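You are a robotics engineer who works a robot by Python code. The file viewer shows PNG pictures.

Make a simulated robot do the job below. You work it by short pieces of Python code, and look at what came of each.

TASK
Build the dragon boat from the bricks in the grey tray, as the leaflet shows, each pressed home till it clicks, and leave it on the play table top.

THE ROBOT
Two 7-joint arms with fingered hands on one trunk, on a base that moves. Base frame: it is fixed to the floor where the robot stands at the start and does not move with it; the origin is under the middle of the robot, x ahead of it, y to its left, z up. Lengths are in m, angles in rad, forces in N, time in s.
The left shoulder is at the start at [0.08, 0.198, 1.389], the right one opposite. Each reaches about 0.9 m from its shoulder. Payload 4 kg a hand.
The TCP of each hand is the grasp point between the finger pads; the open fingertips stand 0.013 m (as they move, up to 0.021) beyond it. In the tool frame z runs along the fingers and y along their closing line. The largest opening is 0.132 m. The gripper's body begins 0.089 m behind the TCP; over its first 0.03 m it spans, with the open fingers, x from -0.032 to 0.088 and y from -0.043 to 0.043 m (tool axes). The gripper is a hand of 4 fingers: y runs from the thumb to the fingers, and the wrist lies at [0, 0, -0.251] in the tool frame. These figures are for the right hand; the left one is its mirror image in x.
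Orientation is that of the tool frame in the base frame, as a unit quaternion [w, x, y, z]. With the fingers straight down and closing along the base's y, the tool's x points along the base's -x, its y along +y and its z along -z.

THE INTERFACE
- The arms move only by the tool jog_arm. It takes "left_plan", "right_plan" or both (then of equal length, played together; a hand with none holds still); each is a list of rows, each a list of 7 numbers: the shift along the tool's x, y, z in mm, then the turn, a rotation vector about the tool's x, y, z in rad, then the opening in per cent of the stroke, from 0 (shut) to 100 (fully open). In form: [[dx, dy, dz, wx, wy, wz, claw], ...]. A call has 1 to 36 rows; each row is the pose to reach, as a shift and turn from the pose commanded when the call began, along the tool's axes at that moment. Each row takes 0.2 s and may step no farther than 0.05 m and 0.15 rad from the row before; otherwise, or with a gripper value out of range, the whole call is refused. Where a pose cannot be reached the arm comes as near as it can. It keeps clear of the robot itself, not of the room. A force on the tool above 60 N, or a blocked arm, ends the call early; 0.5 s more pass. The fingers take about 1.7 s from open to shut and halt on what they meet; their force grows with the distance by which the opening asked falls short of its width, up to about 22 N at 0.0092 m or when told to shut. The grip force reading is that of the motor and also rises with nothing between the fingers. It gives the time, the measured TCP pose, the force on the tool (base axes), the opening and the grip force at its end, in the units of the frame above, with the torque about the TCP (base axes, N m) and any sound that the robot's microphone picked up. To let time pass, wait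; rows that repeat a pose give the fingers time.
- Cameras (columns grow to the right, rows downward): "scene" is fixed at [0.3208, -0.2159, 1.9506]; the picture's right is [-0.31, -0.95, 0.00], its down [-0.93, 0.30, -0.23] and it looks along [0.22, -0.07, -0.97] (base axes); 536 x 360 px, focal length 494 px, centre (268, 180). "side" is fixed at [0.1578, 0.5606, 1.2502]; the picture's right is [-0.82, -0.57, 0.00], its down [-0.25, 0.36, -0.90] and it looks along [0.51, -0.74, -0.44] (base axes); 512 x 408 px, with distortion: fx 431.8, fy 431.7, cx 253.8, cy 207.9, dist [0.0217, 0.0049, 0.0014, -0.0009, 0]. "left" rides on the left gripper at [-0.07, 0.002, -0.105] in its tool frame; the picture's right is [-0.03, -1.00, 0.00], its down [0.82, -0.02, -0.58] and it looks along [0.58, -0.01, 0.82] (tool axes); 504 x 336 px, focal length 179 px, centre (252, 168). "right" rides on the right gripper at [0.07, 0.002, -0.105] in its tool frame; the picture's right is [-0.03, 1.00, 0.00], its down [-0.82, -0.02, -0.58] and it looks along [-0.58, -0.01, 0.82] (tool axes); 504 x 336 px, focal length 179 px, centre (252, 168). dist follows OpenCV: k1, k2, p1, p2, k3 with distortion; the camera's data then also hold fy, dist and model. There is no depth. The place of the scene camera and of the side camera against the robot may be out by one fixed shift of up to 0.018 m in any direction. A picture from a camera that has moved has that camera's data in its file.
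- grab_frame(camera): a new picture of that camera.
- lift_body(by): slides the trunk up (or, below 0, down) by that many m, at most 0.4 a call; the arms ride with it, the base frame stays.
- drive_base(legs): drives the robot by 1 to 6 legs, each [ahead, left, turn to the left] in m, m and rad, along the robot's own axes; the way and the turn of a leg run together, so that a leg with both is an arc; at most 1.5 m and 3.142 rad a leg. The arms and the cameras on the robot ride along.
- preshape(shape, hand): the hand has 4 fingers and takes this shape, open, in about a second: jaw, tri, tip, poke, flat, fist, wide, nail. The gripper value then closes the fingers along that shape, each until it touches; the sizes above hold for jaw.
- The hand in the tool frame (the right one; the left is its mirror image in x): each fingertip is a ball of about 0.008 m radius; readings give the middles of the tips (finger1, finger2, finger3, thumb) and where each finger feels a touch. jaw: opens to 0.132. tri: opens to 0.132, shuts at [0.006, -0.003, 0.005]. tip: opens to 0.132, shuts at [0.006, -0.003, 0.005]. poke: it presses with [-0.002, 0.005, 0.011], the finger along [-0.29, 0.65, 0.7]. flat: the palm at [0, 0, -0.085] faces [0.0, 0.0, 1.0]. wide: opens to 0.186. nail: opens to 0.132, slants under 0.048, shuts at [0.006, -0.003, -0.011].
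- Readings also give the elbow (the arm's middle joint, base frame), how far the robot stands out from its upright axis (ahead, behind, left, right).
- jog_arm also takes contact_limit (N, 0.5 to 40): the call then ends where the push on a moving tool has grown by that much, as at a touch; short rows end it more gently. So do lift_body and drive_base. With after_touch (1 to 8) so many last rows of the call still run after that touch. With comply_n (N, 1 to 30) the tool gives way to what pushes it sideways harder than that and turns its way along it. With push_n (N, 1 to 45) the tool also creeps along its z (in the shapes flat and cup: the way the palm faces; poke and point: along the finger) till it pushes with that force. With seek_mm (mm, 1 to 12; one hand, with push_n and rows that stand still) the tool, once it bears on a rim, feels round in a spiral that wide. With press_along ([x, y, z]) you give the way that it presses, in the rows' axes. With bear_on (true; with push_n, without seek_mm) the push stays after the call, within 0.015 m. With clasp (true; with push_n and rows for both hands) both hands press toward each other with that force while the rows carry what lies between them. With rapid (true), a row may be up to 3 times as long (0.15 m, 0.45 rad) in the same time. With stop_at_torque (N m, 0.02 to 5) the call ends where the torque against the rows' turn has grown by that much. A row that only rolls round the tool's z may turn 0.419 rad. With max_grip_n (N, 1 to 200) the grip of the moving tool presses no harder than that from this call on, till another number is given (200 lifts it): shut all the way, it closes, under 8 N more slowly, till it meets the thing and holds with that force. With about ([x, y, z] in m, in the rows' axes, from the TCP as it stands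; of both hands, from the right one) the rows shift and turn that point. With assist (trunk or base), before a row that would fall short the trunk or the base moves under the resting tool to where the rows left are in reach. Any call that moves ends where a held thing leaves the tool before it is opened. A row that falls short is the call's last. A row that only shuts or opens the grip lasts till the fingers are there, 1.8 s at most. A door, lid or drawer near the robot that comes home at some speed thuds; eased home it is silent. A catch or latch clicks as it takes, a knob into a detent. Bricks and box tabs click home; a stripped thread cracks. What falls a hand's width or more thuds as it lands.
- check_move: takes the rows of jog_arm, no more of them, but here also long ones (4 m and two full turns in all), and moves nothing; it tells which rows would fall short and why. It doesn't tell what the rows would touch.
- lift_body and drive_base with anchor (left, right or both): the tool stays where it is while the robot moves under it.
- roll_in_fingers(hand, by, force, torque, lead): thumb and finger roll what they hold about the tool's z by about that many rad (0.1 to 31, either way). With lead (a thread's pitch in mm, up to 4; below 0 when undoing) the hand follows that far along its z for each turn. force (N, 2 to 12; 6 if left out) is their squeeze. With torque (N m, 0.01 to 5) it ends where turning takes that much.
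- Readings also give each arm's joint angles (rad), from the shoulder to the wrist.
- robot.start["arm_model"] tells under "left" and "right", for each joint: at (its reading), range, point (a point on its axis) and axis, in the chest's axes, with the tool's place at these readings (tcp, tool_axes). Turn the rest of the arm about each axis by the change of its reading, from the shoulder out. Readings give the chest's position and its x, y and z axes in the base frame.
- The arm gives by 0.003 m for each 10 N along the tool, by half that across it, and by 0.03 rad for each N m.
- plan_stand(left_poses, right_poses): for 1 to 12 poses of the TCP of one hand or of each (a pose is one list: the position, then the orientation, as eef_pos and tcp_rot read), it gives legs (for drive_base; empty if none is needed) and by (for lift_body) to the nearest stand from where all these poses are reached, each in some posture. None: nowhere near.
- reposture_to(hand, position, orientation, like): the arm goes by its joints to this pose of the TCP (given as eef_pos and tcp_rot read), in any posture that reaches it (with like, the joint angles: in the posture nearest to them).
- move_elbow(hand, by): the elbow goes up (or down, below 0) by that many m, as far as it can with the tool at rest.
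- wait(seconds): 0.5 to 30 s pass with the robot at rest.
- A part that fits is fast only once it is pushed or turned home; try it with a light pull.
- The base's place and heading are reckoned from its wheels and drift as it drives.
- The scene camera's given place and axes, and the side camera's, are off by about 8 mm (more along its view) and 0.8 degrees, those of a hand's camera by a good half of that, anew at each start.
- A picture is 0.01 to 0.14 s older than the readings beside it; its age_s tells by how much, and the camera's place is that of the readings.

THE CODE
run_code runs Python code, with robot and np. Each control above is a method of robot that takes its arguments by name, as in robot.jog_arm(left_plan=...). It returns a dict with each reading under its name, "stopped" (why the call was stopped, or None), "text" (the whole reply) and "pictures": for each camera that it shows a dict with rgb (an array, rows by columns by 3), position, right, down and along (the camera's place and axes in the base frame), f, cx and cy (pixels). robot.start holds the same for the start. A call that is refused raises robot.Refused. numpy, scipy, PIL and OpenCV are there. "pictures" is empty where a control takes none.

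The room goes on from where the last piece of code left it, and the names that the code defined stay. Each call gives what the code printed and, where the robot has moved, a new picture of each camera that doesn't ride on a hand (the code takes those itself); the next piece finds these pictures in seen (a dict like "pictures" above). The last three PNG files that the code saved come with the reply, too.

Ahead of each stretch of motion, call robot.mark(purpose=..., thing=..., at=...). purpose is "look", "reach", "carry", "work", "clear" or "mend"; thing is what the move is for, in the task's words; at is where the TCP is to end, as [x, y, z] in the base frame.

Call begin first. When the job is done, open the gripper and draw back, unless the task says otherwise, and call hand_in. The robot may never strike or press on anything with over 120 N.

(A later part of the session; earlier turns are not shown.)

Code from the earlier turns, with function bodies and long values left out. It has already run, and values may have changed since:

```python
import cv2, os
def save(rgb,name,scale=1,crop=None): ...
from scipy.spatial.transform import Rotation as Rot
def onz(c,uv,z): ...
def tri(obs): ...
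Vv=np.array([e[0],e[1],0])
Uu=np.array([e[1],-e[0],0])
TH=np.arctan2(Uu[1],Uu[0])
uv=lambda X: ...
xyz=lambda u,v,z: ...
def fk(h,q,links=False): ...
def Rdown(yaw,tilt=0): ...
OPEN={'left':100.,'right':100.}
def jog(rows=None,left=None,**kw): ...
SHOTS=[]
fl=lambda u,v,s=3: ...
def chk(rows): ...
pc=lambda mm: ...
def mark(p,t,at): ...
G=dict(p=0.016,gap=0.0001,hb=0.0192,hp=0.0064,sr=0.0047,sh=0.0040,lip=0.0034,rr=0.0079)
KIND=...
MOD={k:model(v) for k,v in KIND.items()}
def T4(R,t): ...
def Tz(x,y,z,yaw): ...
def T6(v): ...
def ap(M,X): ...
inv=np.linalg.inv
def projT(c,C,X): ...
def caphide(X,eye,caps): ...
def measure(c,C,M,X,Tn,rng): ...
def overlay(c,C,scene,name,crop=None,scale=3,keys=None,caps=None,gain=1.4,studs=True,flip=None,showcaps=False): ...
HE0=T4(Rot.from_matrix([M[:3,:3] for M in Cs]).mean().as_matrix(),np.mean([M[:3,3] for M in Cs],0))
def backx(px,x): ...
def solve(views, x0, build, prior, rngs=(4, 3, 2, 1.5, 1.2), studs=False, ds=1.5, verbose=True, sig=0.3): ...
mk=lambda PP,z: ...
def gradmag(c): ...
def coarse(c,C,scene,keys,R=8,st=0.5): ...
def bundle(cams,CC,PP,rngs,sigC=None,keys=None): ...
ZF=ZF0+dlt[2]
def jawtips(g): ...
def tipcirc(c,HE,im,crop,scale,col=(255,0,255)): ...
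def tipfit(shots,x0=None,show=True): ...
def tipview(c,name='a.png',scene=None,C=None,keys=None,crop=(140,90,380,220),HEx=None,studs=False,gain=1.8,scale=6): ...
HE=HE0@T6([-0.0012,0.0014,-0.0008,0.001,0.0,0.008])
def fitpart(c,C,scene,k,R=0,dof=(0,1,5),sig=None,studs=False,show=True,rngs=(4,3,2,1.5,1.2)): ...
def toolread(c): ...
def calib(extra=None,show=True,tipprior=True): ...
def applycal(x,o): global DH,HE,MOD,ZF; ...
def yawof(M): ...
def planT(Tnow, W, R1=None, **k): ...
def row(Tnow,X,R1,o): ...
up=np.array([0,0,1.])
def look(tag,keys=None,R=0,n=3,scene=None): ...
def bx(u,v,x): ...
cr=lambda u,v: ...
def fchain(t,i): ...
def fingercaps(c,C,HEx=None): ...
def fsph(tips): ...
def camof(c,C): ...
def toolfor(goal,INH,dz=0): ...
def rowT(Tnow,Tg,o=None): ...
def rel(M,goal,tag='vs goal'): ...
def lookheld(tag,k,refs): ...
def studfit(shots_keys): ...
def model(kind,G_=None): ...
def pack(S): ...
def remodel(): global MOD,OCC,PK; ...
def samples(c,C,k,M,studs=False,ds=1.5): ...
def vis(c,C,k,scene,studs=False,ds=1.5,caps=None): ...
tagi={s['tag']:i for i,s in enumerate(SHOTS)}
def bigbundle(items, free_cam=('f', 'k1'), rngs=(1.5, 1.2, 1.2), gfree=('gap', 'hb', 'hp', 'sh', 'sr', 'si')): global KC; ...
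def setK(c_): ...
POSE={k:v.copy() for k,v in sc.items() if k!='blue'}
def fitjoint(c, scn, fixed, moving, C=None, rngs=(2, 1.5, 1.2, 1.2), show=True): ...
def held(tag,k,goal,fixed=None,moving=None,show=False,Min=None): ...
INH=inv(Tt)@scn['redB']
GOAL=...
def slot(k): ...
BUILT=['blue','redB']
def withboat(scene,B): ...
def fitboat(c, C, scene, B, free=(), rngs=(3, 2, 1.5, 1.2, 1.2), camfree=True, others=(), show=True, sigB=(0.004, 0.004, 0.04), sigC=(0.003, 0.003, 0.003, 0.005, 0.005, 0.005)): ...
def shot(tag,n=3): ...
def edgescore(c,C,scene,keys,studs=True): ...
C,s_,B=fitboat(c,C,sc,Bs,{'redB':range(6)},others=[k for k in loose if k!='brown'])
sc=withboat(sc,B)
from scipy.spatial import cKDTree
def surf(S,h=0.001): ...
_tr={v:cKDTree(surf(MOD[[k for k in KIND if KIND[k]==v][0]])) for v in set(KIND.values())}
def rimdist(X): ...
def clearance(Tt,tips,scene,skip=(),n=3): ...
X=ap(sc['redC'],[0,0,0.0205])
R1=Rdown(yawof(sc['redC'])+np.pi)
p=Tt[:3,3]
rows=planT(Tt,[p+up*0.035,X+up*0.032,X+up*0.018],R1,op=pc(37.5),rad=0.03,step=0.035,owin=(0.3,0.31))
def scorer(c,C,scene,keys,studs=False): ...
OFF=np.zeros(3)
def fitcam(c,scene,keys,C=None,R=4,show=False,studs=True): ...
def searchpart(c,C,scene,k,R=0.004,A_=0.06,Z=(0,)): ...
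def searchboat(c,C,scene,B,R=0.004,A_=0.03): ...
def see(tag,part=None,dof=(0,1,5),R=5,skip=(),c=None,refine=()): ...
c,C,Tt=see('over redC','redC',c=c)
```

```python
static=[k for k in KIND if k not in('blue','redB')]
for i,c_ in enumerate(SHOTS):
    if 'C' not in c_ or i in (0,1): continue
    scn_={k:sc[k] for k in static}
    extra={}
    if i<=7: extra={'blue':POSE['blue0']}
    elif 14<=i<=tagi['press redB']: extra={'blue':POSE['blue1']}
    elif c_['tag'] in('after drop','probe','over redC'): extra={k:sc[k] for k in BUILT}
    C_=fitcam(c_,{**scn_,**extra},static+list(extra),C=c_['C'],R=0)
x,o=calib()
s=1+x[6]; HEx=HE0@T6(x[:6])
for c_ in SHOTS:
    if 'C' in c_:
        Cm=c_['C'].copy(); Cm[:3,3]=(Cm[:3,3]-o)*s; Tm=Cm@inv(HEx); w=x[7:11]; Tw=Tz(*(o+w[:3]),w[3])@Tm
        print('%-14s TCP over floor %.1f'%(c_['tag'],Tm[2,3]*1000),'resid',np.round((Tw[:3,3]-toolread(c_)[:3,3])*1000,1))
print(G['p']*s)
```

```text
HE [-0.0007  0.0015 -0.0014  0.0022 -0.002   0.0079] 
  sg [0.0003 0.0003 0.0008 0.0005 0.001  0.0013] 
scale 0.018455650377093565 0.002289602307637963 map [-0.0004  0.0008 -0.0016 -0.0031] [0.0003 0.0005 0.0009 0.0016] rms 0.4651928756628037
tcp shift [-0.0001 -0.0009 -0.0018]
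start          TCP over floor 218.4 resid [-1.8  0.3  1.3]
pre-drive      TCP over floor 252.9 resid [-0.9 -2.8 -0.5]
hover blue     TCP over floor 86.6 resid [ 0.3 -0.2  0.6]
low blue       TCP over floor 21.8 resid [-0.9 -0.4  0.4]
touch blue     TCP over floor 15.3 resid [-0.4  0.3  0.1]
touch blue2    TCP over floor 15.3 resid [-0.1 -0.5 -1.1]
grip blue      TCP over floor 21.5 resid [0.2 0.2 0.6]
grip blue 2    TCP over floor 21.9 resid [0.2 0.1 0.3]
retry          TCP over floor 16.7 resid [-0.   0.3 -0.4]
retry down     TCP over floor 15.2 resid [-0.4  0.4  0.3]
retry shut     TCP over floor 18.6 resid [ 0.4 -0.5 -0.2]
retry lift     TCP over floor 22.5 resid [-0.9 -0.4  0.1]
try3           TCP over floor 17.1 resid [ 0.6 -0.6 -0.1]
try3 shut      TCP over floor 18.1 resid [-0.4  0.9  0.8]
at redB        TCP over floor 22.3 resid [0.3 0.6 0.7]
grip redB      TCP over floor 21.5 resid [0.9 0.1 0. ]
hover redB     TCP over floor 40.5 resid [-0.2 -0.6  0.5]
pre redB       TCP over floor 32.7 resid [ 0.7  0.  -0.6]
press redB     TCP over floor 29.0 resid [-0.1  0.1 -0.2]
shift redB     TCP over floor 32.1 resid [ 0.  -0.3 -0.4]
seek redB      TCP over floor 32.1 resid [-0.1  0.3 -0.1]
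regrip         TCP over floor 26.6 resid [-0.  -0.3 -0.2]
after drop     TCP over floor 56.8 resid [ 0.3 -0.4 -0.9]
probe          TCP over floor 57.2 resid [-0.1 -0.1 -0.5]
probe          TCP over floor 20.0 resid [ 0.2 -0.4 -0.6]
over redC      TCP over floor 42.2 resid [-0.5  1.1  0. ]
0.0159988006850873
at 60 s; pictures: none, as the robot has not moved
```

```python
def extra(x,HEx):
    out=[]
    for t,hgt,zt in (('retry down',0,0.0144),('grip blue',0.0064,0.0132)):
        c_=SHOTS[tagi[t]]; Cm=c_['C'].copy(); Cm[:3,3]=(Cm[:3,3]-np.array([0.62,-0.1,ZF]))*(1+x[6]); out.append(((Cm@inv(HEx))[2,3]-hgt-zt)/0.0005)
    return out+[(G['p']*(1+x[6])-0.016)/0.000003]
x,o=calib(extra)
POSE={k:v for k,v in POSE.items()}
def tfM(M,x,o):
    M=M.copy(); M[:3,3]=(M[:3,3]-o)*(1+x[6]); return Tz(*(o+x[7:10]),x[10])@M
B=tfM(B,x,o); POSE={k:tfM(v,x,o) for k,v in POSE.items()}
applycal(x,o); remodel(); sc=withboat(sc,B); print(G)
_tr={v:cKDTree(surf(MOD[[k for k in KIND if KIND[k]==v][0]])) for v in set(KIND.values())}
C=c['C']; Tt=C@inv(HE); print(inv(Tt)@sc['redC'],ZF)
cc=camof(c,C); c1=camof(SHOTS[1],SHOTS[1]['C']); c5=camof(SHOTS[5],SHOTS[5]['C']); c4=camof(SHOTS[4],SHOTS[4]['C']); c0=camof(SHOTS[0],SHOTS[0]['C'])
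for nm,ob in {'FL':[(c1,fl(217,824)),(c5,fl(1330,147))],'FR':[(c1,fl(1048,795)),(c0,(404/2,491/2))],'NL':[(c5,fl(590,146)),(c0,(920/2,357/2)),(c4,fl(630,249))]}.items():
    X_,e=tri(ob); print(nm,uv(X_),X_[2]-ZF)
c35=lambda u,v:(440-u/3.5,280-v/3.5)
for z in (0.012,0.014): print('far rim top',[uv(q) for q in onz(cc,[c35(1160,365),c35(1328,640)],ZF+z)],'right rim',[uv(q) for q in onz(cc,[c35(100,882),c35(1300,748)],ZF+z)])
print('far floor edge',[uv(q) for q in onz(cc,[c35(1210,535),c35(1325,715)],ZF+.0005)],[uv(q) for q in onz(c1,[fl(490,835),fl(850,822)],ZF)])
for k in sc: print(k,uv(sc[k][:3,3])[:2],round(np.degrees(yawof(sc[k])-TH),1))
X=ap(sc['redC'],[0,0.0007,0.0205]); R1=Rdown(yawof(sc['redC'])+np.pi); o_=OPEN['right']
print(clearance(T4(R1,X),jawtips(0.037),sc,['redC']))
r=jog([row(Tt,X+up*z,R1,o_) for z in (0.017,0.011,0.005,0.001,0)])
c,C,Tt=see('at redC','redC',refine=['yslope','black2'])
```

```text
HE [-0.0007  0.0017 -0.0025  0.0022 -0.002   0.0078] 
  sg [0.0003 0.0003 0.0004 0.0005 0.001  0.0013] 
scale 0.01851144605382624 0.00019001013421914928 map [-0.0005  0.0004 -0.0005 -0.0031] [0.0003 0.0004 0.0004 0.0016] rms 0.4959736425619547
tcp shift [ 0.0003 -0.0009 -0.0029]
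pitch 0.015999677172846786 ZF 0.7646137203025435
{'p': np.float64(0.015999677172846786), 'gap': np.float64(0.0003281827577149982), 'hb': np.float64(0.01919961260741614), 'hp': np.float64(0.006399870869138714), 'sr': np.float64(0.004645888839105873), 'sh': np.float64(0.004351259117477016), 'lip': np.float64(0.00427774807342607), 'rr': np.float64(0.007589335917879586), 'si': np.float64(0.002855716257194681), 'z0': np.float64(0.0005375941422888199)}
[[ 1.     -0.0015  0.0007  0.0018]
 [-0.0016 -1.      0.0064 -0.0006]
 [ 0.0007 -0.0064 -1.      0.0411]
 [ 0.      0.      0.      1.    ]] 0.7646137203025435
FL [0.8817 0.2991 0.7769] 0.012253454402499142
FR [ 0.872  -0.2678  0.7793] 0.014698572531010035
NL [0.5152 0.3018 0.7766] 0.011985479612250272
far rim top [array([ 0.8799, -0.1794,  0.7766]), array([ 0.8745, -0.2506,  0.7766])] right rim [array([ 0.6371, -0.2663,  0.7766]), array([ 0.8555, -0.2682,  0.7766])]
far rim top [array([ 0.8778, -0.1807,  0.7786]), array([ 0.8724, -0.2509,  0.7786])] right rim [array([ 0.6385, -0.2663,  0.7786]), array([ 0.8538, -0.2682,  0.7786])]
far floor edge [array([ 0.875 , -0.2231,  0.7651]), array([ 0.875 , -0.263 ,  0.7651])] [array([0.876 , 0.1127, 0.7646]), array([ 0.873 , -0.1323,  0.7646])]
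blue [0.6337 0.0461] -84.7
redA [ 0.8449 -0.1943] -77.4
redC [ 0.7414 -0.2023] -93.8
orangeL [0.6508 0.2266] -128.3
orangeR [ 0.5776 -0.1384] -103.6
red22 [0.5461 0.2469] -46.0
green1 [0.8436 0.051 ] -56.8
green2 [0.6904 0.0027] -73.4
brown [0.6854 0.0869] -97.3
white1 [ 0.8508 -0.0157] -115.0
white2 [ 0.841  -0.0737] -48.6
yellow [0.8477 0.1461] -75.8
black1 [0.8706 0.2358] 12.0
black2 [ 0.7951 -0.2254] 12.2
yround1 [0.8596 0.2045] 14.0
yround2 [0.5408 0.0213] 18.5
tile [ 0.6197 -0.2152] -45.9
yslope [ 0.688  -0.1928] 97.7
gslope [ 0.6908 -0.1085] -101.8
redplate [0.5546 0.1863] 191.3
redB [0.6337 0.0461] -84.7
[('yslope', 1.7), ('black2', 7.6), ('rim', 29.3)]
t 61.1 stop None | pos [ 0.6811 -0.3544  0.7856] uvz [ 0.7408 -0.2019  0.7856] yaw-TH 86.14 z [ 0.0024 -0.0032 -1.    ] | F [-0.1, 0.9, -0.4] M [0.01, 0.0, -0.01] gap 0.0353 grip 0.1
    right_fingertips: [[0.0183, 0.0271, 0.0063], [-0.0174, 0.0259, 0.0052], [-0.0186, -0.0261, 0.0059], [0.0182, -0.0262, 0.0065]]
    right joints allow a turn about the tool's z of: [4.363, -1.92]
pts 1446 med|e| 0.206 inl 0.86
yslope moved [0.87 0.01 0.  ] [ 0.    0.   -0.51]
black2 moved [0.16 0.15 0.  ] [ 0.    0.   -0.26]
redC moved [0.01 0.04 0.  ] [ 0.    0.   -0.02]
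tool uv [ 0.7423 -0.2013] over floor 20.9 z [ 0.0005 -0.0025 -1.    ] dev [0.7 0.3 0.1]
  in tool [ 0.94  0.74 20.86] yaw -0.06
at 61 s; pictures: scene, side
```

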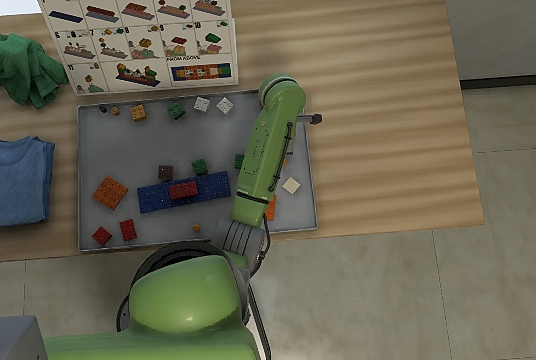

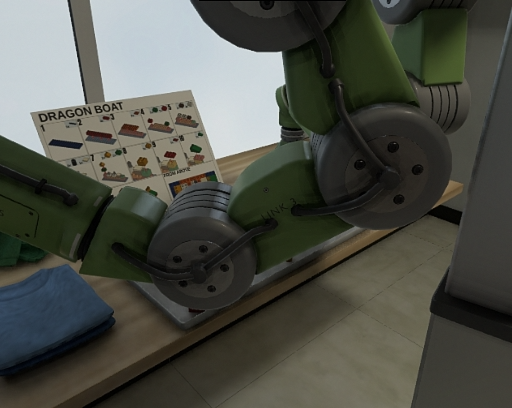

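```python
def rimdist(X):
    u,v,z=X@Uu,X@Vv,X[:,2]-ZF; best=np.full(len(X),9.)
    for s in (u-(0.8762+0.010*v),(0.5135+0.016*v)-u,v-0.297,-0.265-v):
        best=np.minimum(best,np.hypot(np.maximum(np.maximum(-s,s-0.004),0),np.maximum(z-0.0135,0)))
    return best
r=jog([[0.5,0.7,0.9,0,0,0,pc(15)]]*3,max_grip_n=12)
c,C,Tt=see('grip redC','redC',dof=range(6))
```

```text
t 62.2 stop None | pos [ 0.6816 -0.3552  0.786 ] uvz [ 0.7414 -0.2026  0.786 ] yaw-TH 86.14 z [ 0.0052 -0.0036 -1.    ] | F [-0.5, -0.5, 3.9] M [0.04, 0.04, -0.02] gap 0.0234 grip 11.7
    right_mean force: [0.41, 0.66, 5.85]
    right_fingertips: [[0.0179, 0.0185, 0.0042], [-0.0186, 0.0179, 0.0038], [-0.0178, -0.0193, 0.004], [0.0179, -0.0182, 0.0044]]
    right_touch: [[0.0179, 0.0162, 0.0045], [-0.0179, 0.0158, 0.0031], [-0.0177, -0.0158, 0.0044], [0.0179, -0.0156, 0.0047]]
    right joints allow a turn about the tool's z of: [4.363, -1.92]
pts 1408 med|e| 0.224 inl 0.85
redC moved [-0.07  0.26  0.1 ] [-0.22  0.18 -0.19]
tool uv [ 0.7418 -0.202 ] over floor 22.1 z [ 0.0019 -0.004  -1.    ] dev [-0.6 -0.  -0.2]
  in tool [ 0.17  0.07 22.03] yaw 0.15
at 62 s; pictures: scene, side
```

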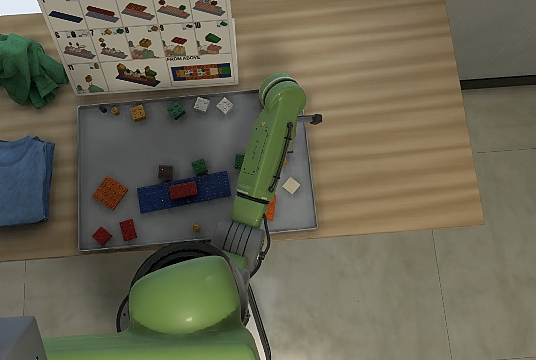

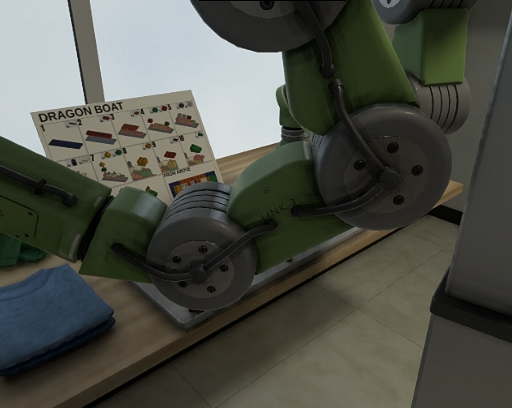

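```python
mark('mend','red 2x4 brick',ap(sc['redC'],[0,0,0.018]))
r=jog([[0,0,0,0,0,0,pc(35)],[0,0,3.5,0,0,0,pc(35)],[0,0,3.5,0,0,0,pc(14)],[0,0,3.5,0,0,0,pc(14)]],max_grip_n=12)
c,C,Tt=see('grip redC 2','redC',dof=range(6),refine=['yslope'])
```

```text
t 64.3 stop None | pos [ 0.6824 -0.3549  0.7835] uvz [ 0.7421 -0.2021  0.7835] yaw-TH 86.30 z [ 0.0036 -0.0048 -1.    ] | F [0.5, 0.8, 6.3] M [0.0, 0.0, 0.05] gap 0.0206 grip 11.9
    right_mean force: [-0.21, 0.6, 7.68]
    right_fingertips: [[0.0181, 0.017, 0.0048], [-0.0184, 0.0176, 0.0052], [-0.0181, -0.0174, 0.0062], [0.0179, -0.0182, 0.0044]]
    right_touch: [[0.0181, 0.0159, 0.0049], [-0.0178, 0.0166, 0.0054], [-0.0177, -0.0156, 0.0053], [0.0188, -0.0165, 0.0046]]
    right joints allow a turn about the tool's z of: [4.189, -1.92]
pts 1447 med|e| 0.213 inl 0.86
yslope moved [-1.2  -0.24  0.  ] [0.   0.   0.15]
redC moved [-0.46  0.34  0.18] [ 0.04 -0.22  0.37]
tool uv [ 0.7424 -0.2015] over floor 19.2 z [ 0.0015 -0.0051 -1.    ] dev [ 0.2 -0.2 -0.2]
  in tool [ 0.2   0.29 18.95] yaw -0.18
at 64 s; pictures: scene, side
```

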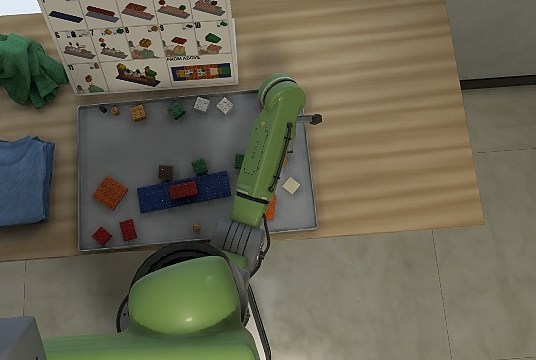

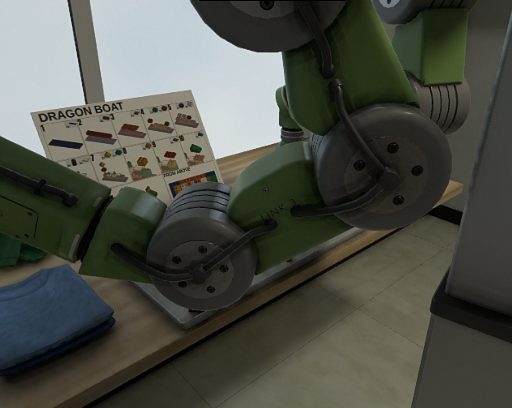

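```python
GOAL['redC'],GOAL['redA']=GOAL['redA'],GOAL['redC']
# check of the seated brick's height with the new calibration
cR=[s for s in SHOTS if s['tag']=='after drop'][0]; lo=[k for k in static]
C_,s_,B_=fitboat(cR,cR['C'],{**sc,'redC':POSE['redC']},B,{'redB':range(6)},others=[k for k in lo if k!='brown']); rel(s_['redB'],B_@slot('redB'),'seated brick')
def symgoal(k,goal,Mnow):
    t,nx,ny=KIND[k]
    if t=='slope': return goal
    if t=='round': return goal@Tz(0,0,0,yawof(Mnow)-yawof(goal))
    n=4 if nx==ny else 2
    return min((goal@Tz(0,0,0,2*np.pi*i/n) for i in range(n)),key=lambda g:abs(Rot.from_matrix(g[:3,:3].T@Mnow[:3,:3]).as_rotvec()[2]))
def level(M): return Tz(*M[:3,3],yawof(M))
def carry(k,Tt,INH,hand_yaw,hover=0.008,lift=0.035,over=0.022,step=0.04,**kw):
    goal=symgoal(k,B@slot(k),T4(Rdown(hand_yaw),[0,0,0])@INH); Tg=toolfor(goal,INH,hover); X=Tg[:3,3]; p=Tt[:3,3]
    top=max(p[2]+lift,X[2]+over)
    rows=planT(Tt,[[p[0],p[1],top],[X[0],X[1],top],X],Tg[:3,:3],rwin=(0.12,0.85),rad=0.03,step=step); print('rows',len(rows),'yaw',np.degrees(yawof(Tg)+np.pi-TH))
    return rows,X-up*hover
def seeheld(tag,k,zsig=0.0003,c=None,boatR=0.0024):
    global B,sc
    c=shot(tag) if c is None else c; keys=list(sc); C0=toolread(c)@HE
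    C=fitcam(c,{**sc,k:C0@inv(HE)@INH},keys,R=3); s_={**sc,k:C@inv(HE)@INH}
    s_[k]=searchpart(c,C,s_,k,0.0016,0.03); Bs=searchboat(c,C,s_,B,boatR,0.01) if boatR else B
    M0=s_[k]; Min0=HE@inv(C)@M0
    def build(x):
        C2=C@T6(x[:6]); s=withboat(sc,Bs@T6([x[6],x[7],0,0,0,x[8]])); s[k]=C2@inv(HE)@Min0@T6(x[9:15]); return [C2],[s]
    pr=np.array([.002]*3+[.003,.003,.005]+[.003,.003,.03]+[.003,.003,zsig,.008,.008,.05])
    x,sg,info=solve([(c,keys+[k])],np.zeros(15),build,lambda x:x/pr,rngs=(2,1.5,1.2,1.2),studs=True)
    Cs,Sc=build(x); C=c['C']=Cs[0]; B2=Bs@T6([x[6],x[7],0,0,0,x[8]]); rel(B2,B,'boat moved'); B=B2; sc=withboat(sc,B)
    Tt=C@inv(HE); M=Sc[0][k]; rel(inv(Tt)@M,INH,'slip in hand'); goal=symgoal(k,B@slot(k),M); rel(M,goal); print('fit',info.get((0,k)),info.get((0,'blue')))
    return c,C,Tt,M,goal
sc['redC']=level(sc['redC']); sc['redC'][2,3]=ZF; INH=inv(Tt)@sc['redC']
rows,X=carry('redC',Tt,INH,TH+np.radians(95),lift=0.04)
mark('carry','red 2x4 brick',X); del sc['redC']
r=jog(rows)
c,C,Tt,M,goal=seeheld('hover redC','redC')
overlay(c,C,{**sc,'redC':M},'a.png',(150,40,350,240),5,caps=fingercaps(c,C),gain=1.7)
```

```text
pts 1736 med|e| 0.169 inl 0.91
seated brick [ 0.4  -0.21  0.9 ] [-0.47  0.03  0.12]
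rows 9 yaw 95.12128953120857
t 66.5 stop None | pos [ 0.6184 -0.1536  0.7953] uvz [ 0.6369 -0.019   0.7953] yaw-TH 94.95 z [ 0.0055 -0.0032 -1.    ] | F [0.2, -0.6, -0.5] M [0.02, -0.02, 0.05] gap 0.0218 grip 12.2
    right_fingertips: [[0.0182, 0.0163, 0.005], [-0.0183, 0.0185, 0.0039], [-0.0181, -0.0174, 0.0062], [0.0179, -0.0182, 0.0044]]
    right_touch: [[0.018, 0.0151, 0.0058], [-0.0185, 0.0168, 0.0054], [-0.0182, -0.0159, 0.0049], [0.02, -0.0166, 0.0049]]
    right joints allow a turn about the tool's z of: [4.189, -1.92]
pts 1884 med|e| 0.206 inl 0.85
boat moved [-0.35  0.01  0.  ] [ 0.    0.   -0.13]
slip in hand [-0.1   0.41  0.38] [-0.08 -0.23  0.23]
vs goal [ 0.99 -0.06  6.44] [-0.01 -0.17  0.07]
fit (357, np.float64(0.21220539413901415)) (492, np.float64(0.1823749904142551))
at 67 s; pictures: scene, side, a.png
```

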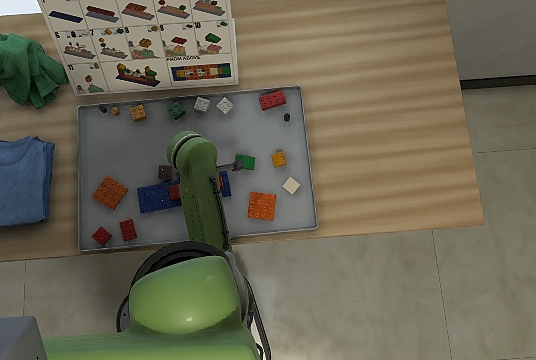

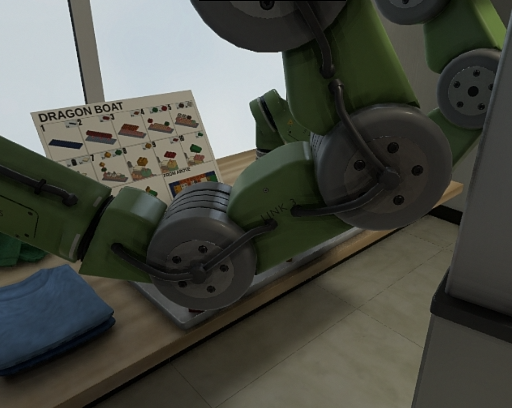

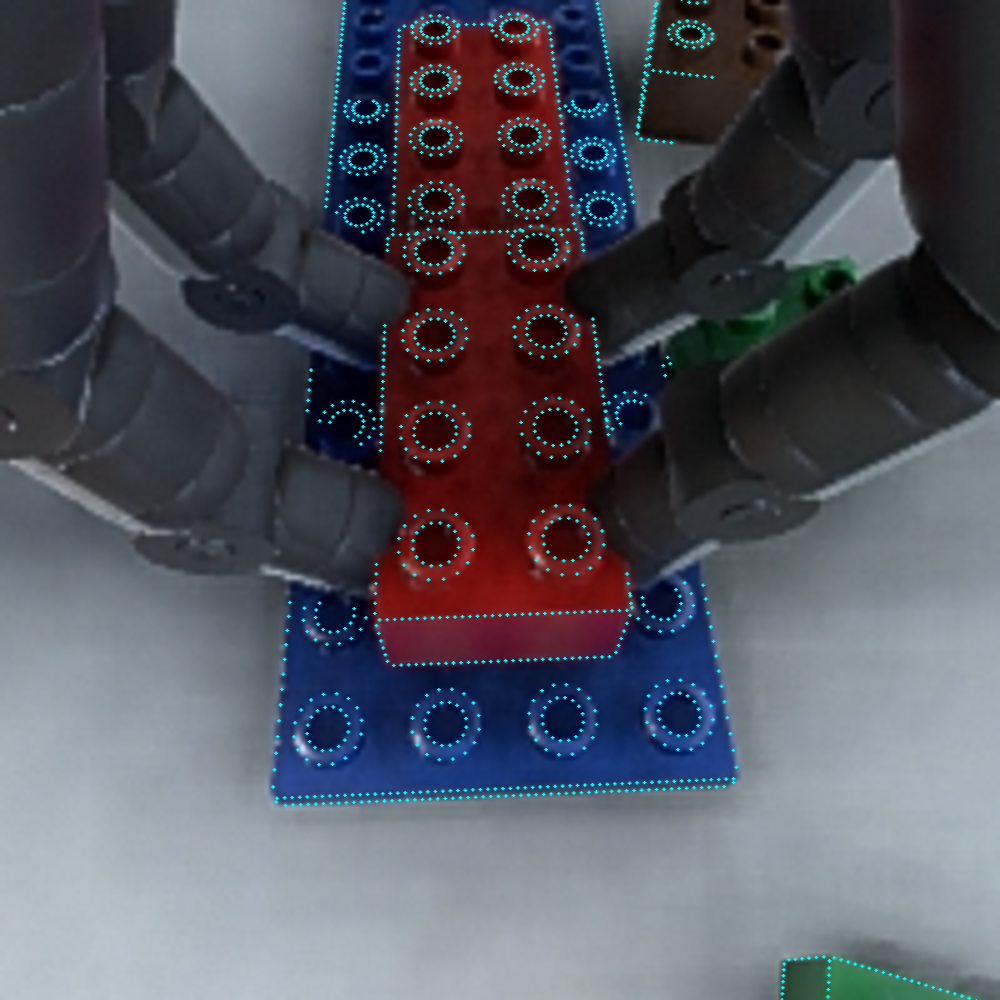

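```python
def flat(INH,Tt):
    return INH
INH=inv(Tt)@M
def aim(goal,INH,Tt,dz,off=(0,0)):
    # keep the tool's tilt, put the part's bottom centre and yaw on the goal
    Mn=Tt@INH; dy=Rot.from_matrix(goal[:3,:3]@Mn[:3,:3].T).as_rotvec()[2]
    Tg=T4(Rot.from_euler('z',dy).as_matrix()@Tt[:3,:3],[0,0,0]); Tg[:3,3]=ap(goal,[off[0],off[1],dz])-Tg[:3,:3]@INH[:3,3]; return Tg
r=jog([rowT(Tt,aim(goal,INH,Tt,0.0055))])
c,C,Tt,M,goal=seeheld('pre redC','redC',boatR=0)
```

```text
t 67.0 stop None | pos [ 0.6207 -0.1514  0.7955] uvz [ 0.6387 -0.0163  0.7955] yaw-TH 94.86 z [ 0.0041 -0.0017 -1.    ] | F [0.1, -0.6, -0.6] M [0.02, -0.01, 0.0] gap 0.0218 grip 11.6
    right_fingertips: [[0.0182, 0.0163, 0.005], [-0.0183, 0.0185, 0.0039], [-0.0181, -0.0174, 0.0062], [0.0179, -0.0182, 0.0044]]
    right_touch: [[0.018, 0.0144, 0.0047], [-0.0173, 0.0159, 0.0049], [-0.0185, -0.016, 0.0044], [0.0194, -0.017, 0.0048]]
    right joints allow a turn about the tool's z of: [4.189, -2.269]
pts 1920 med|e| 0.202 inl 0.86
boat moved [-0.19  0.    0.  ] [0.   0.   0.02]
slip in hand [ 0.17 -0.03  0.28] [-0.04 -0.09  0.  ]
vs goal [-0.26 -0.28  5.6 ] [-0.   -0.2   0.05]
fit (363, np.float64(0.19606492344383464)) (519, np.float64(0.18402395935849272))
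at 67 s; pictures: scene, side
```

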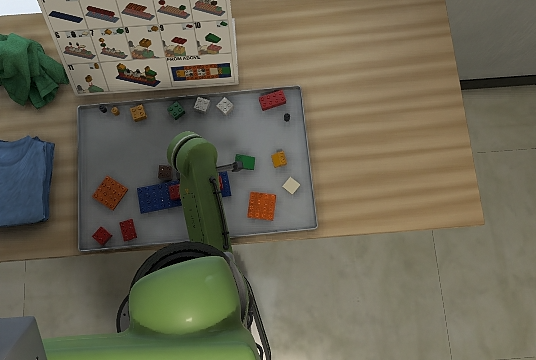

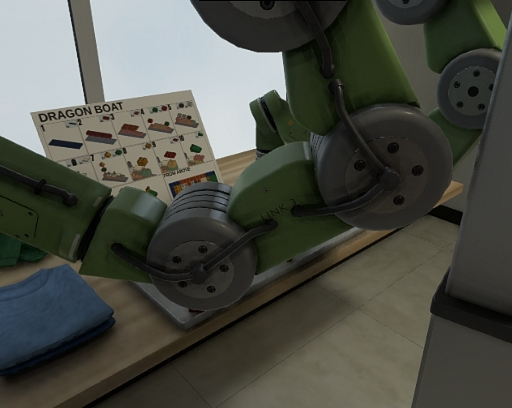

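```python
o_=OPEN['right']; INH=inv(Tt)@M
mark('work','red 2x4 brick',toolfor(goal,INH)[:3,3])
r=jog([[0.2,0,z,0,0,0,o_] for z in (1,2,3,4,5,6,6.5,6.5)])
c,C,Tt,M,goal=seeheld('press redC','redC',zsig=0.003)
overlay(c,C,{**sc,'redC':M},'a.png',(150,40,350,240),5,caps=fingercaps(c,C),gain=1.7)
```

```text
t 68.7 stop None | pos [ 0.6204 -0.1521  0.7927] uvz [ 0.6385 -0.0171  0.7927] yaw-TH 94.95 z [ 0.0098 -0.002  -1.    ] | F [0.1, -0.6, 13.4] M [-0.02, -0.08, -0.02] gap 0.0225 grip 11.7
    right_fingertips: [[0.0183, 0.0186, 0.0043], [-0.0183, 0.0185, 0.0039], [-0.0181, -0.0174, 0.0062], [0.0179, -0.0182, 0.0044]]
    right joints allow a turn about the tool's z of: [4.189, -2.269]
pts 1954 med|e| 0.206 inl 0.85
boat moved [-0.21  0.24  0.  ] [ 0.    0.   -0.13]
slip in hand [ 0.03 -0.01 -0.33] [ 0.02 -0.12 -0.18]
vs goal [ 0.35 -0.2   2.04] [ 0.24 -0.38  0.01]
fit (353, np.float64(0.18047176287376923)) (536, np.float64(0.18861143575465922))
at 69 s; pictures: scene, side, a.png
```

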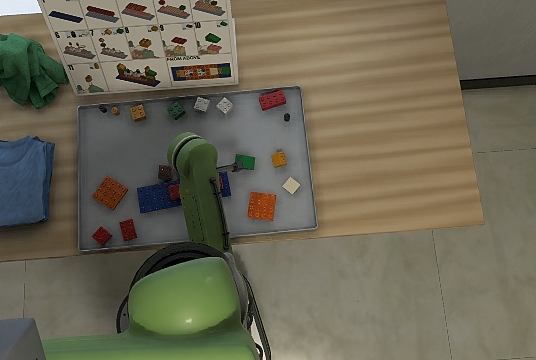

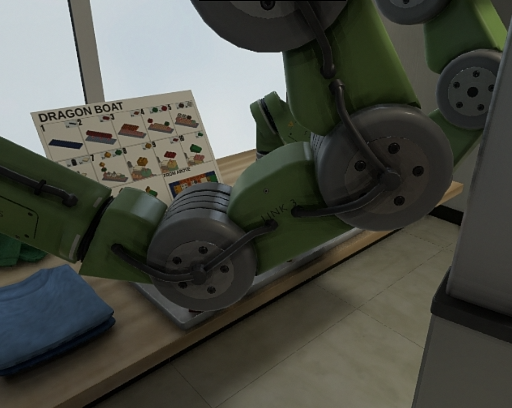

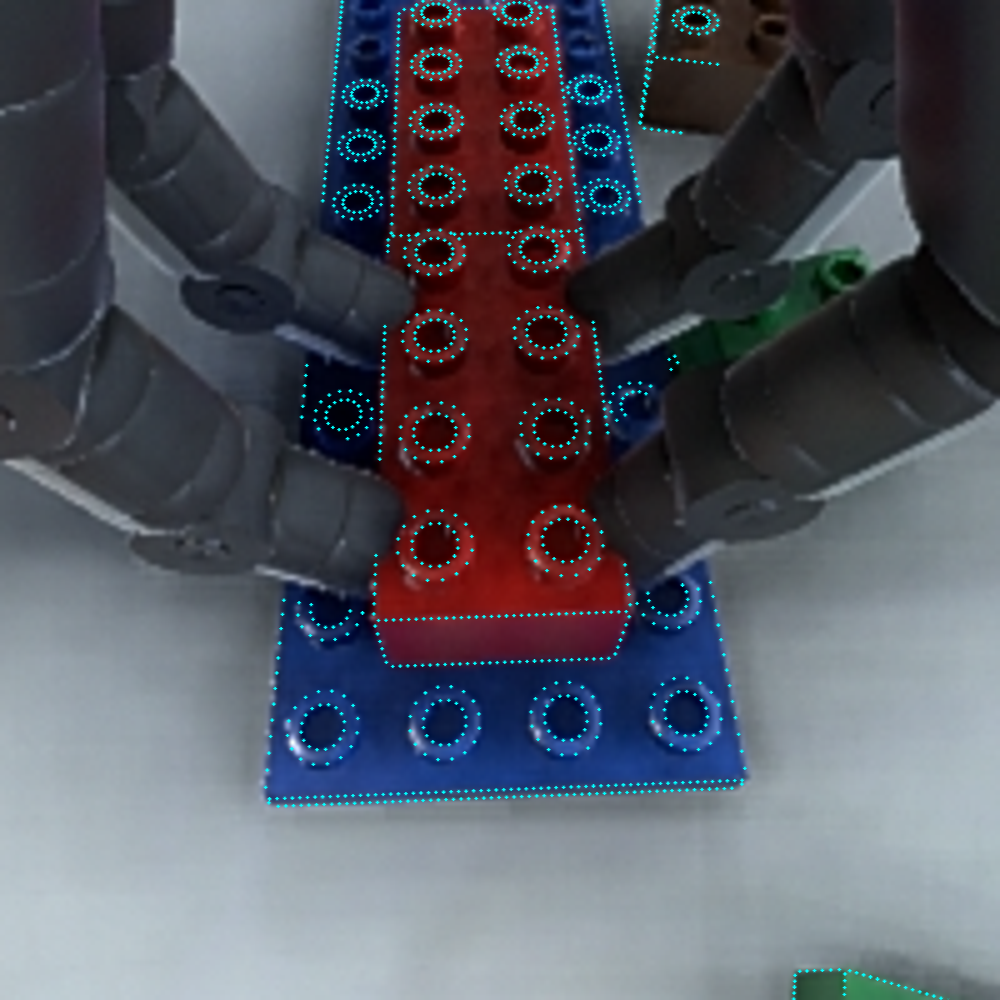

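```python
INH=inv(Tt)@M
r=jog([[0,0,z,0,0,0,o_] for z in (1,2,3,3)])
c,C,Tt,M,goal=seeheld('press redC 2','redC',zsig=0.003)
```

```text
t 69.6 stop None | pos [ 0.6193 -0.1507  0.7894] uvz [ 0.6372 -0.0159  0.7894] yaw-TH 94.86 z [ 0.007  -0.0019 -1.    ] | F [-1.0, 1.6, 12.3] M [0.01, 0.01, -0.02] gap 0.0224 grip 12.2
    right_fingertips: [[0.0179, 0.0171, 0.0048], [-0.0179, 0.017, 0.0034], [-0.0181, -0.0174, 0.0062], [0.0179, -0.0182, 0.0044]]
    right_touch: [[0.0181, 0.0163, 0.0051], [-0.0175, 0.0168, 0.004], [-0.0179, -0.0155, 0.0043], [0.0183, -0.0156, 0.0054]]
    right joints allow a turn about the tool's z of: [4.014, -2.269]
    heard: click
pts 1945 med|e| 0.200 inl 0.85
boat moved [-0.   -0.59  0.  ] [ 0.    0.   -0.19]
slip in hand [ 0.12 -0.02  0.81] [-0.09  0.04 -0.29]
vs goal [0.34 0.09 0.65] [ 0.11 -0.33 -0.11]
fit (362, np.float64(0.1786128621485032)) (530, np.float64(0.18489041939093342))
at 70 s; pictures: scene, side
```

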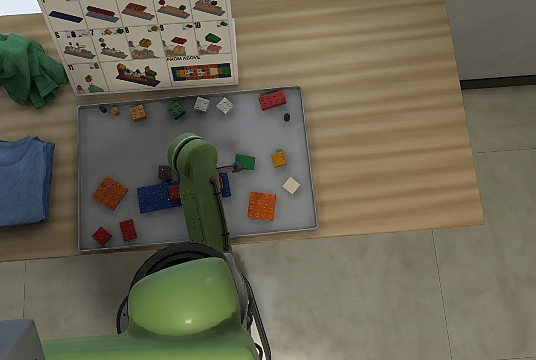

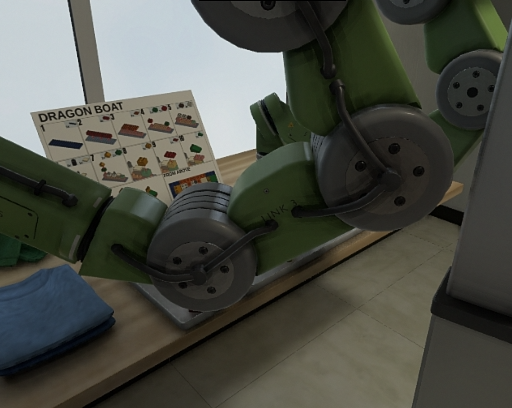

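```python
BUILT.append('redC'); sc=withboat(sc,B); loose=[k for k in sc if k not in BUILT]
Bin=inv(Tt)@B
mark('carry','blue plate with red bricks',xyz(0.591,-0.345,0.786))
r=jog([[0,1*min(1,z/20),-z,0,0,0,o_] for z in (3,7,14,26,38,46,49)])
c=shot('lift boat 2'); s_=withboat(sc,toolread(c)@Bin); C=fitcam(c,s_,loose,R=3); Tt=C@inv(HE)
def fitheldboat(c,C,Bin):
    def build(x): return [C],[withboat(sc,C@inv(HE)@Bin@T6(x))]
    x,sg,info=solve([(c,BUILT)],np.zeros(6),build,lambda x:x/np.array([.003,.003,.003,.02,.03,.02]),rngs=(4,3,2,1.5,1.2),studs=True)
    print('shift in hand',x[:3]*1000,np.degrees(x[3:])); return Bin@T6(x)
Bin2=fitheldboat(c,C,Bin); print((Tt@Bin2)[:3,2:],ZF)
overlay(c,C,withboat(sc,Tt@Bin2),'a.png',(60,0,440,280),3.5,caps=fingercaps(c,C),gain=1.5,studs=False)
```

```text
t 71.5 stop None | pos [ 0.6187 -0.1528  0.8345] uvz [ 0.637  -0.0181  0.8345] yaw-TH 94.95 z [ 0.007  -0.0019 -1.    ] | F [0.3, -0.7, -0.3] M [-0.03, -0.01, -0.04] gap 0.0222 grip 12.4
    right_fingertips: [[0.0179, 0.0171, 0.0048], [-0.0184, 0.0177, 0.0038], [-0.0181, -0.0174, 0.0062], [0.0179, -0.0182, 0.0044]]
    right_touch: [[0.018, 0.016, 0.0054], [-0.0178, 0.0158, 0.0038], [-0.018, -0.0161, 0.0043], [0.0179, -0.0165, 0.0049]]
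    right joints allow a turn about the tool's z of: [4.189, -1.222]
pts 1183 med|e| 0.218 inl 0.87
shift in hand [ 0.1911  0.0678 -0.9587] [-0.0255 -0.4143  0.0178]
[[ 0.005   0.6279]
 [ 0.0068 -0.0886]
 [ 1.      0.8082]] 0.7646137203025435
at 72 s; pictures: scene, side, a.png
```

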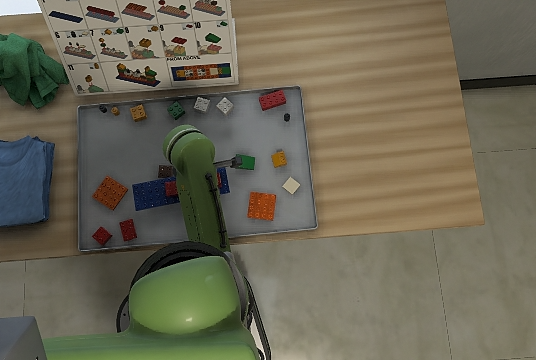

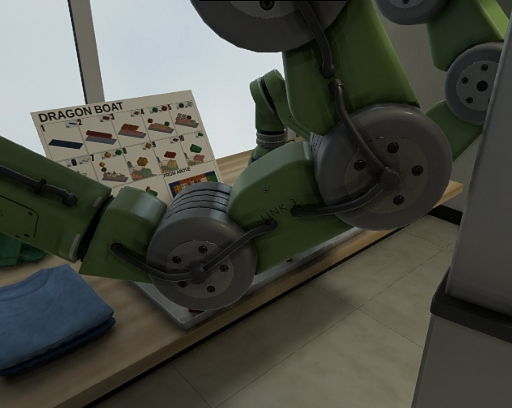

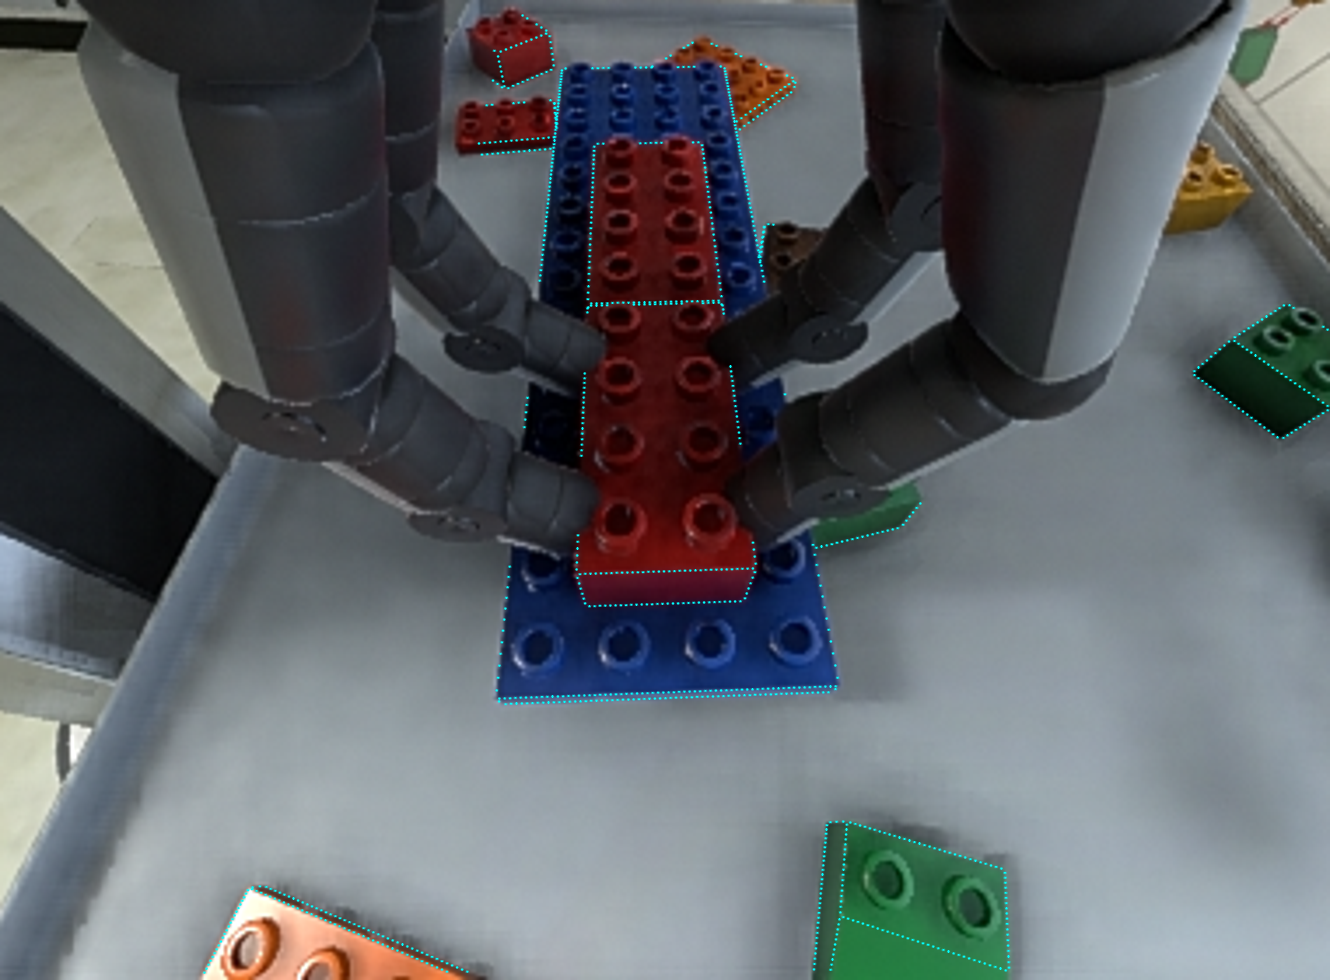

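```python
Bt=Tz(*xyz(0.655,-0.345,ZF),TH+np.pi); Tg=Bt@inv(Bin2); X=Tg[:3,3]; p=Tt[:3,3]
rows=planT(Tt,[[X[0],X[1],p[2]+0.002],X+up*0.004],Tg[:3,:3],rwin=(0.03,0.8),rad=0.03,step=0.035)
rows+=[row(Tt,X+up*z,Tg[:3,:3],o_) for z in (0.001,-0.001,-0.003,-0.004,-0.004)]
print(len(rows),uv(X))
if chk(rows):
    r=jog(rows)
    c=shot('set boat'); C0=toolread(c)@HE; C=fitcam(c,withboat(sc,toolread(c)@Bin2),loose,R=3,show=True); Tt=C@inv(HE); print('dev',Tt[:3,3]-toolread(c)[:3,3])
    Bin3=fitheldboat(c,C,Bin2); Bn=Tt@Bin3; print(uv(Bn[:3,3]),Bn[2,3]-ZF,Bn[:3,2],np.degrees(yawof(Bn)-TH))
    overlay(c,C,withboat(sc,Bn),'a.png',caps=fingercaps(c,C),gain=1.3,studs=False)
```

```text
23 [ 0.5911 -0.3448  0.7903]
t 72.8 stop stopped in row 3 (right hand): the arm was blocked (arm near the robot's body); the commanded pose is now the measured one | pos [ 0.6183 -0.1558  0.8343] uvz [ 0.6373 -0.0211  0.8343] yaw-TH 94.70 z [ 0.0025 -0.0058 -1.    ] | F [0.1, -0.4, -0.3] M [-0.03, -0.01, -0.02] gap 0.0222 grip 12.5
    right_fingertips: [[0.0179, 0.0171, 0.0048], [-0.0184, 0.0177, 0.0038], [-0.0181, -0.0174, 0.0062], [0.0179, -0.0182, 0.0044]]
    right_touch: [[0.019, 0.016, 0.0055], [-0.0177, 0.0159, 0.004], [-0.0179, -0.0161, 0.0054], [0.0186, -0.0151, 0.0057]]
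    right joints allow a turn about the tool's z of: [4.189, -0.175]
    stops so far: 1
    stopped in row 3 (right hand): the arm was blocked (arm near the robot's body); the commanded pose is now the measured one
pts 937 med|e| 0.195 inl 0.89
dev [-0.      0.001   0.0006]
pts 1211 med|e| 0.213 inl 0.85
shift in hand [ 0.0089 -0.0277 -0.0465] [-0.0398 -0.0208  0.0199]
[0.6325 0.0432 0.8084] 0.04381642053965085 [0.0075 0.0095 0.9999] -85.36575748581383
at 73 s; pictures: scene, side, a.png
```

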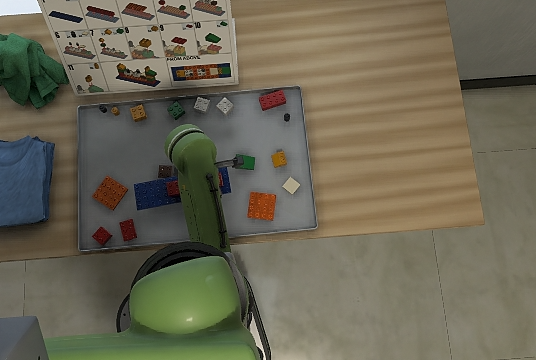

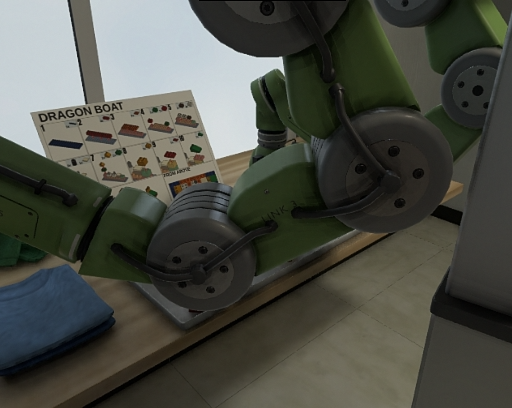

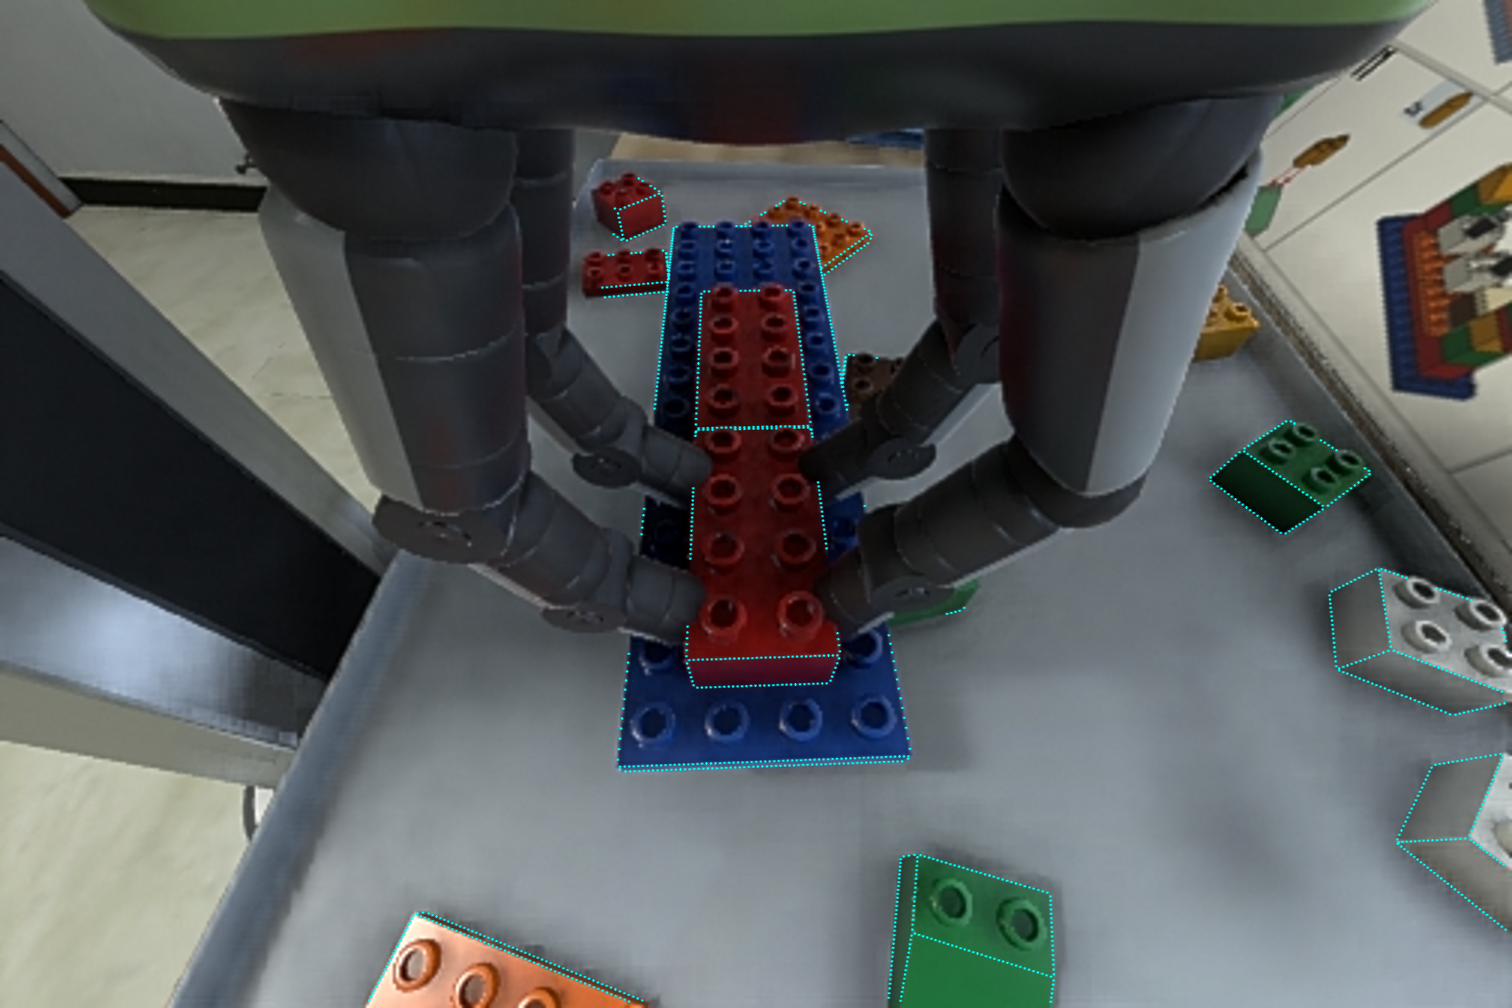

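```python
print(r['text'])
q=np.array(r['right_joint angles']); ch=np.array(r['chest position']); print(fk('right',q,True)[2]+ch)
s3=robot.grab_frame(camera='side')['pictures']['side']['rgb']; save(np.clip(s3*1.6,0,255),'a.png',2.5)
s3=robot.grab_frame(camera='left')['pictures']['left']['rgb']; save(np.clip(s3*1.4,0,255),'b.png',3)
```

```text
clock: 72.8
left_eef_pos: [0.6426, 0.4575, 0.9022]
left_tcp_rot: [0.001, -0.43, 0.903, 0.001]
left_force: [-0.3, -1.0, -0.4]
left_moment: [-0.01, -0.01, 0.02]
left_finger_gap: 0.1317
left_finger_force: 0.0
left_shape: jaw
left_fingertips: [[-0.0179, 0.0735, 0.0052], [0.0179, 0.0732, 0.0042], [0.0179, -0.0738, 0.0055], [-0.0181, -0.0745, 0.0055]]
left_joint angles: [0.567, -0.571, 1.384, 1.246, 1.864, 2.843, -2.52]
left_elbow: [0.3985, 0.304, 1.0408]
right_eef_pos: [0.6183, -0.1558, 0.8343]
right_tcp_rot: [-0.001, -0.659, 0.752, -0.003]
right_force: [0.1, -0.4, -0.3]
right_moment: [-0.03, -0.01, -0.02]
right_finger_gap: 0.0222
right_finger_force: 12.5
right_shape: jaw
right_fingertips: [[0.0179, 0.0171, 0.0048], [-0.0184, 0.0177, 0.0038], [-0.0181, -0.0174, 0.0062], [0.0179, -0.0182, 0.0044]]
right_touch: [[0.019, 0.016, 0.0055], [-0.0177, 0.0159, 0.004], [-0.0179, -0.0161, 0.0054], [0.0186, -0.0151, 0.0057]]
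right_joint angles: [0.122, -0.724, 1.04, 1.662, 2.077, 2.597, -1.059]
right_elbow: [0.3242, -0.1189, 0.9994]
right joints allow a turn about the tool's z of: [4.189, -0.175]
trunk travel left (down, up): [-0.682, 0.158]
robot x, y, heading: [0.2709, 0.0767, -0.006]
stands out: [0.452, 0.275, 0.464, 0.326]
chest position: [0.2701, 0.0781, 1.2724]
chest axes: [[1.0, -0.0072, -0.0011], [0.0072, 1.0, -0.0003], [0.0012, 0.0003, 1.0]]
stops so far: 1
stopped in row 3 (right hand): the arm was blocked (arm near the robot's body); the commanded pose is now the measured one
[[ 0.3467 -0.1187  1.3729]
 [ 0.3469 -0.1187  1.2728]
 [ 0.2368 -0.1053  1.1467]
 [ 0.323  -0.1158  0.9985]
 [ 0.4261 -0.1285  1.0043]
 [ 0.615  -0.1517  1.087 ]
 [ 0.6155 -0.1519  1.017 ]]
at 73 s; pictures: a.png, b.png
```

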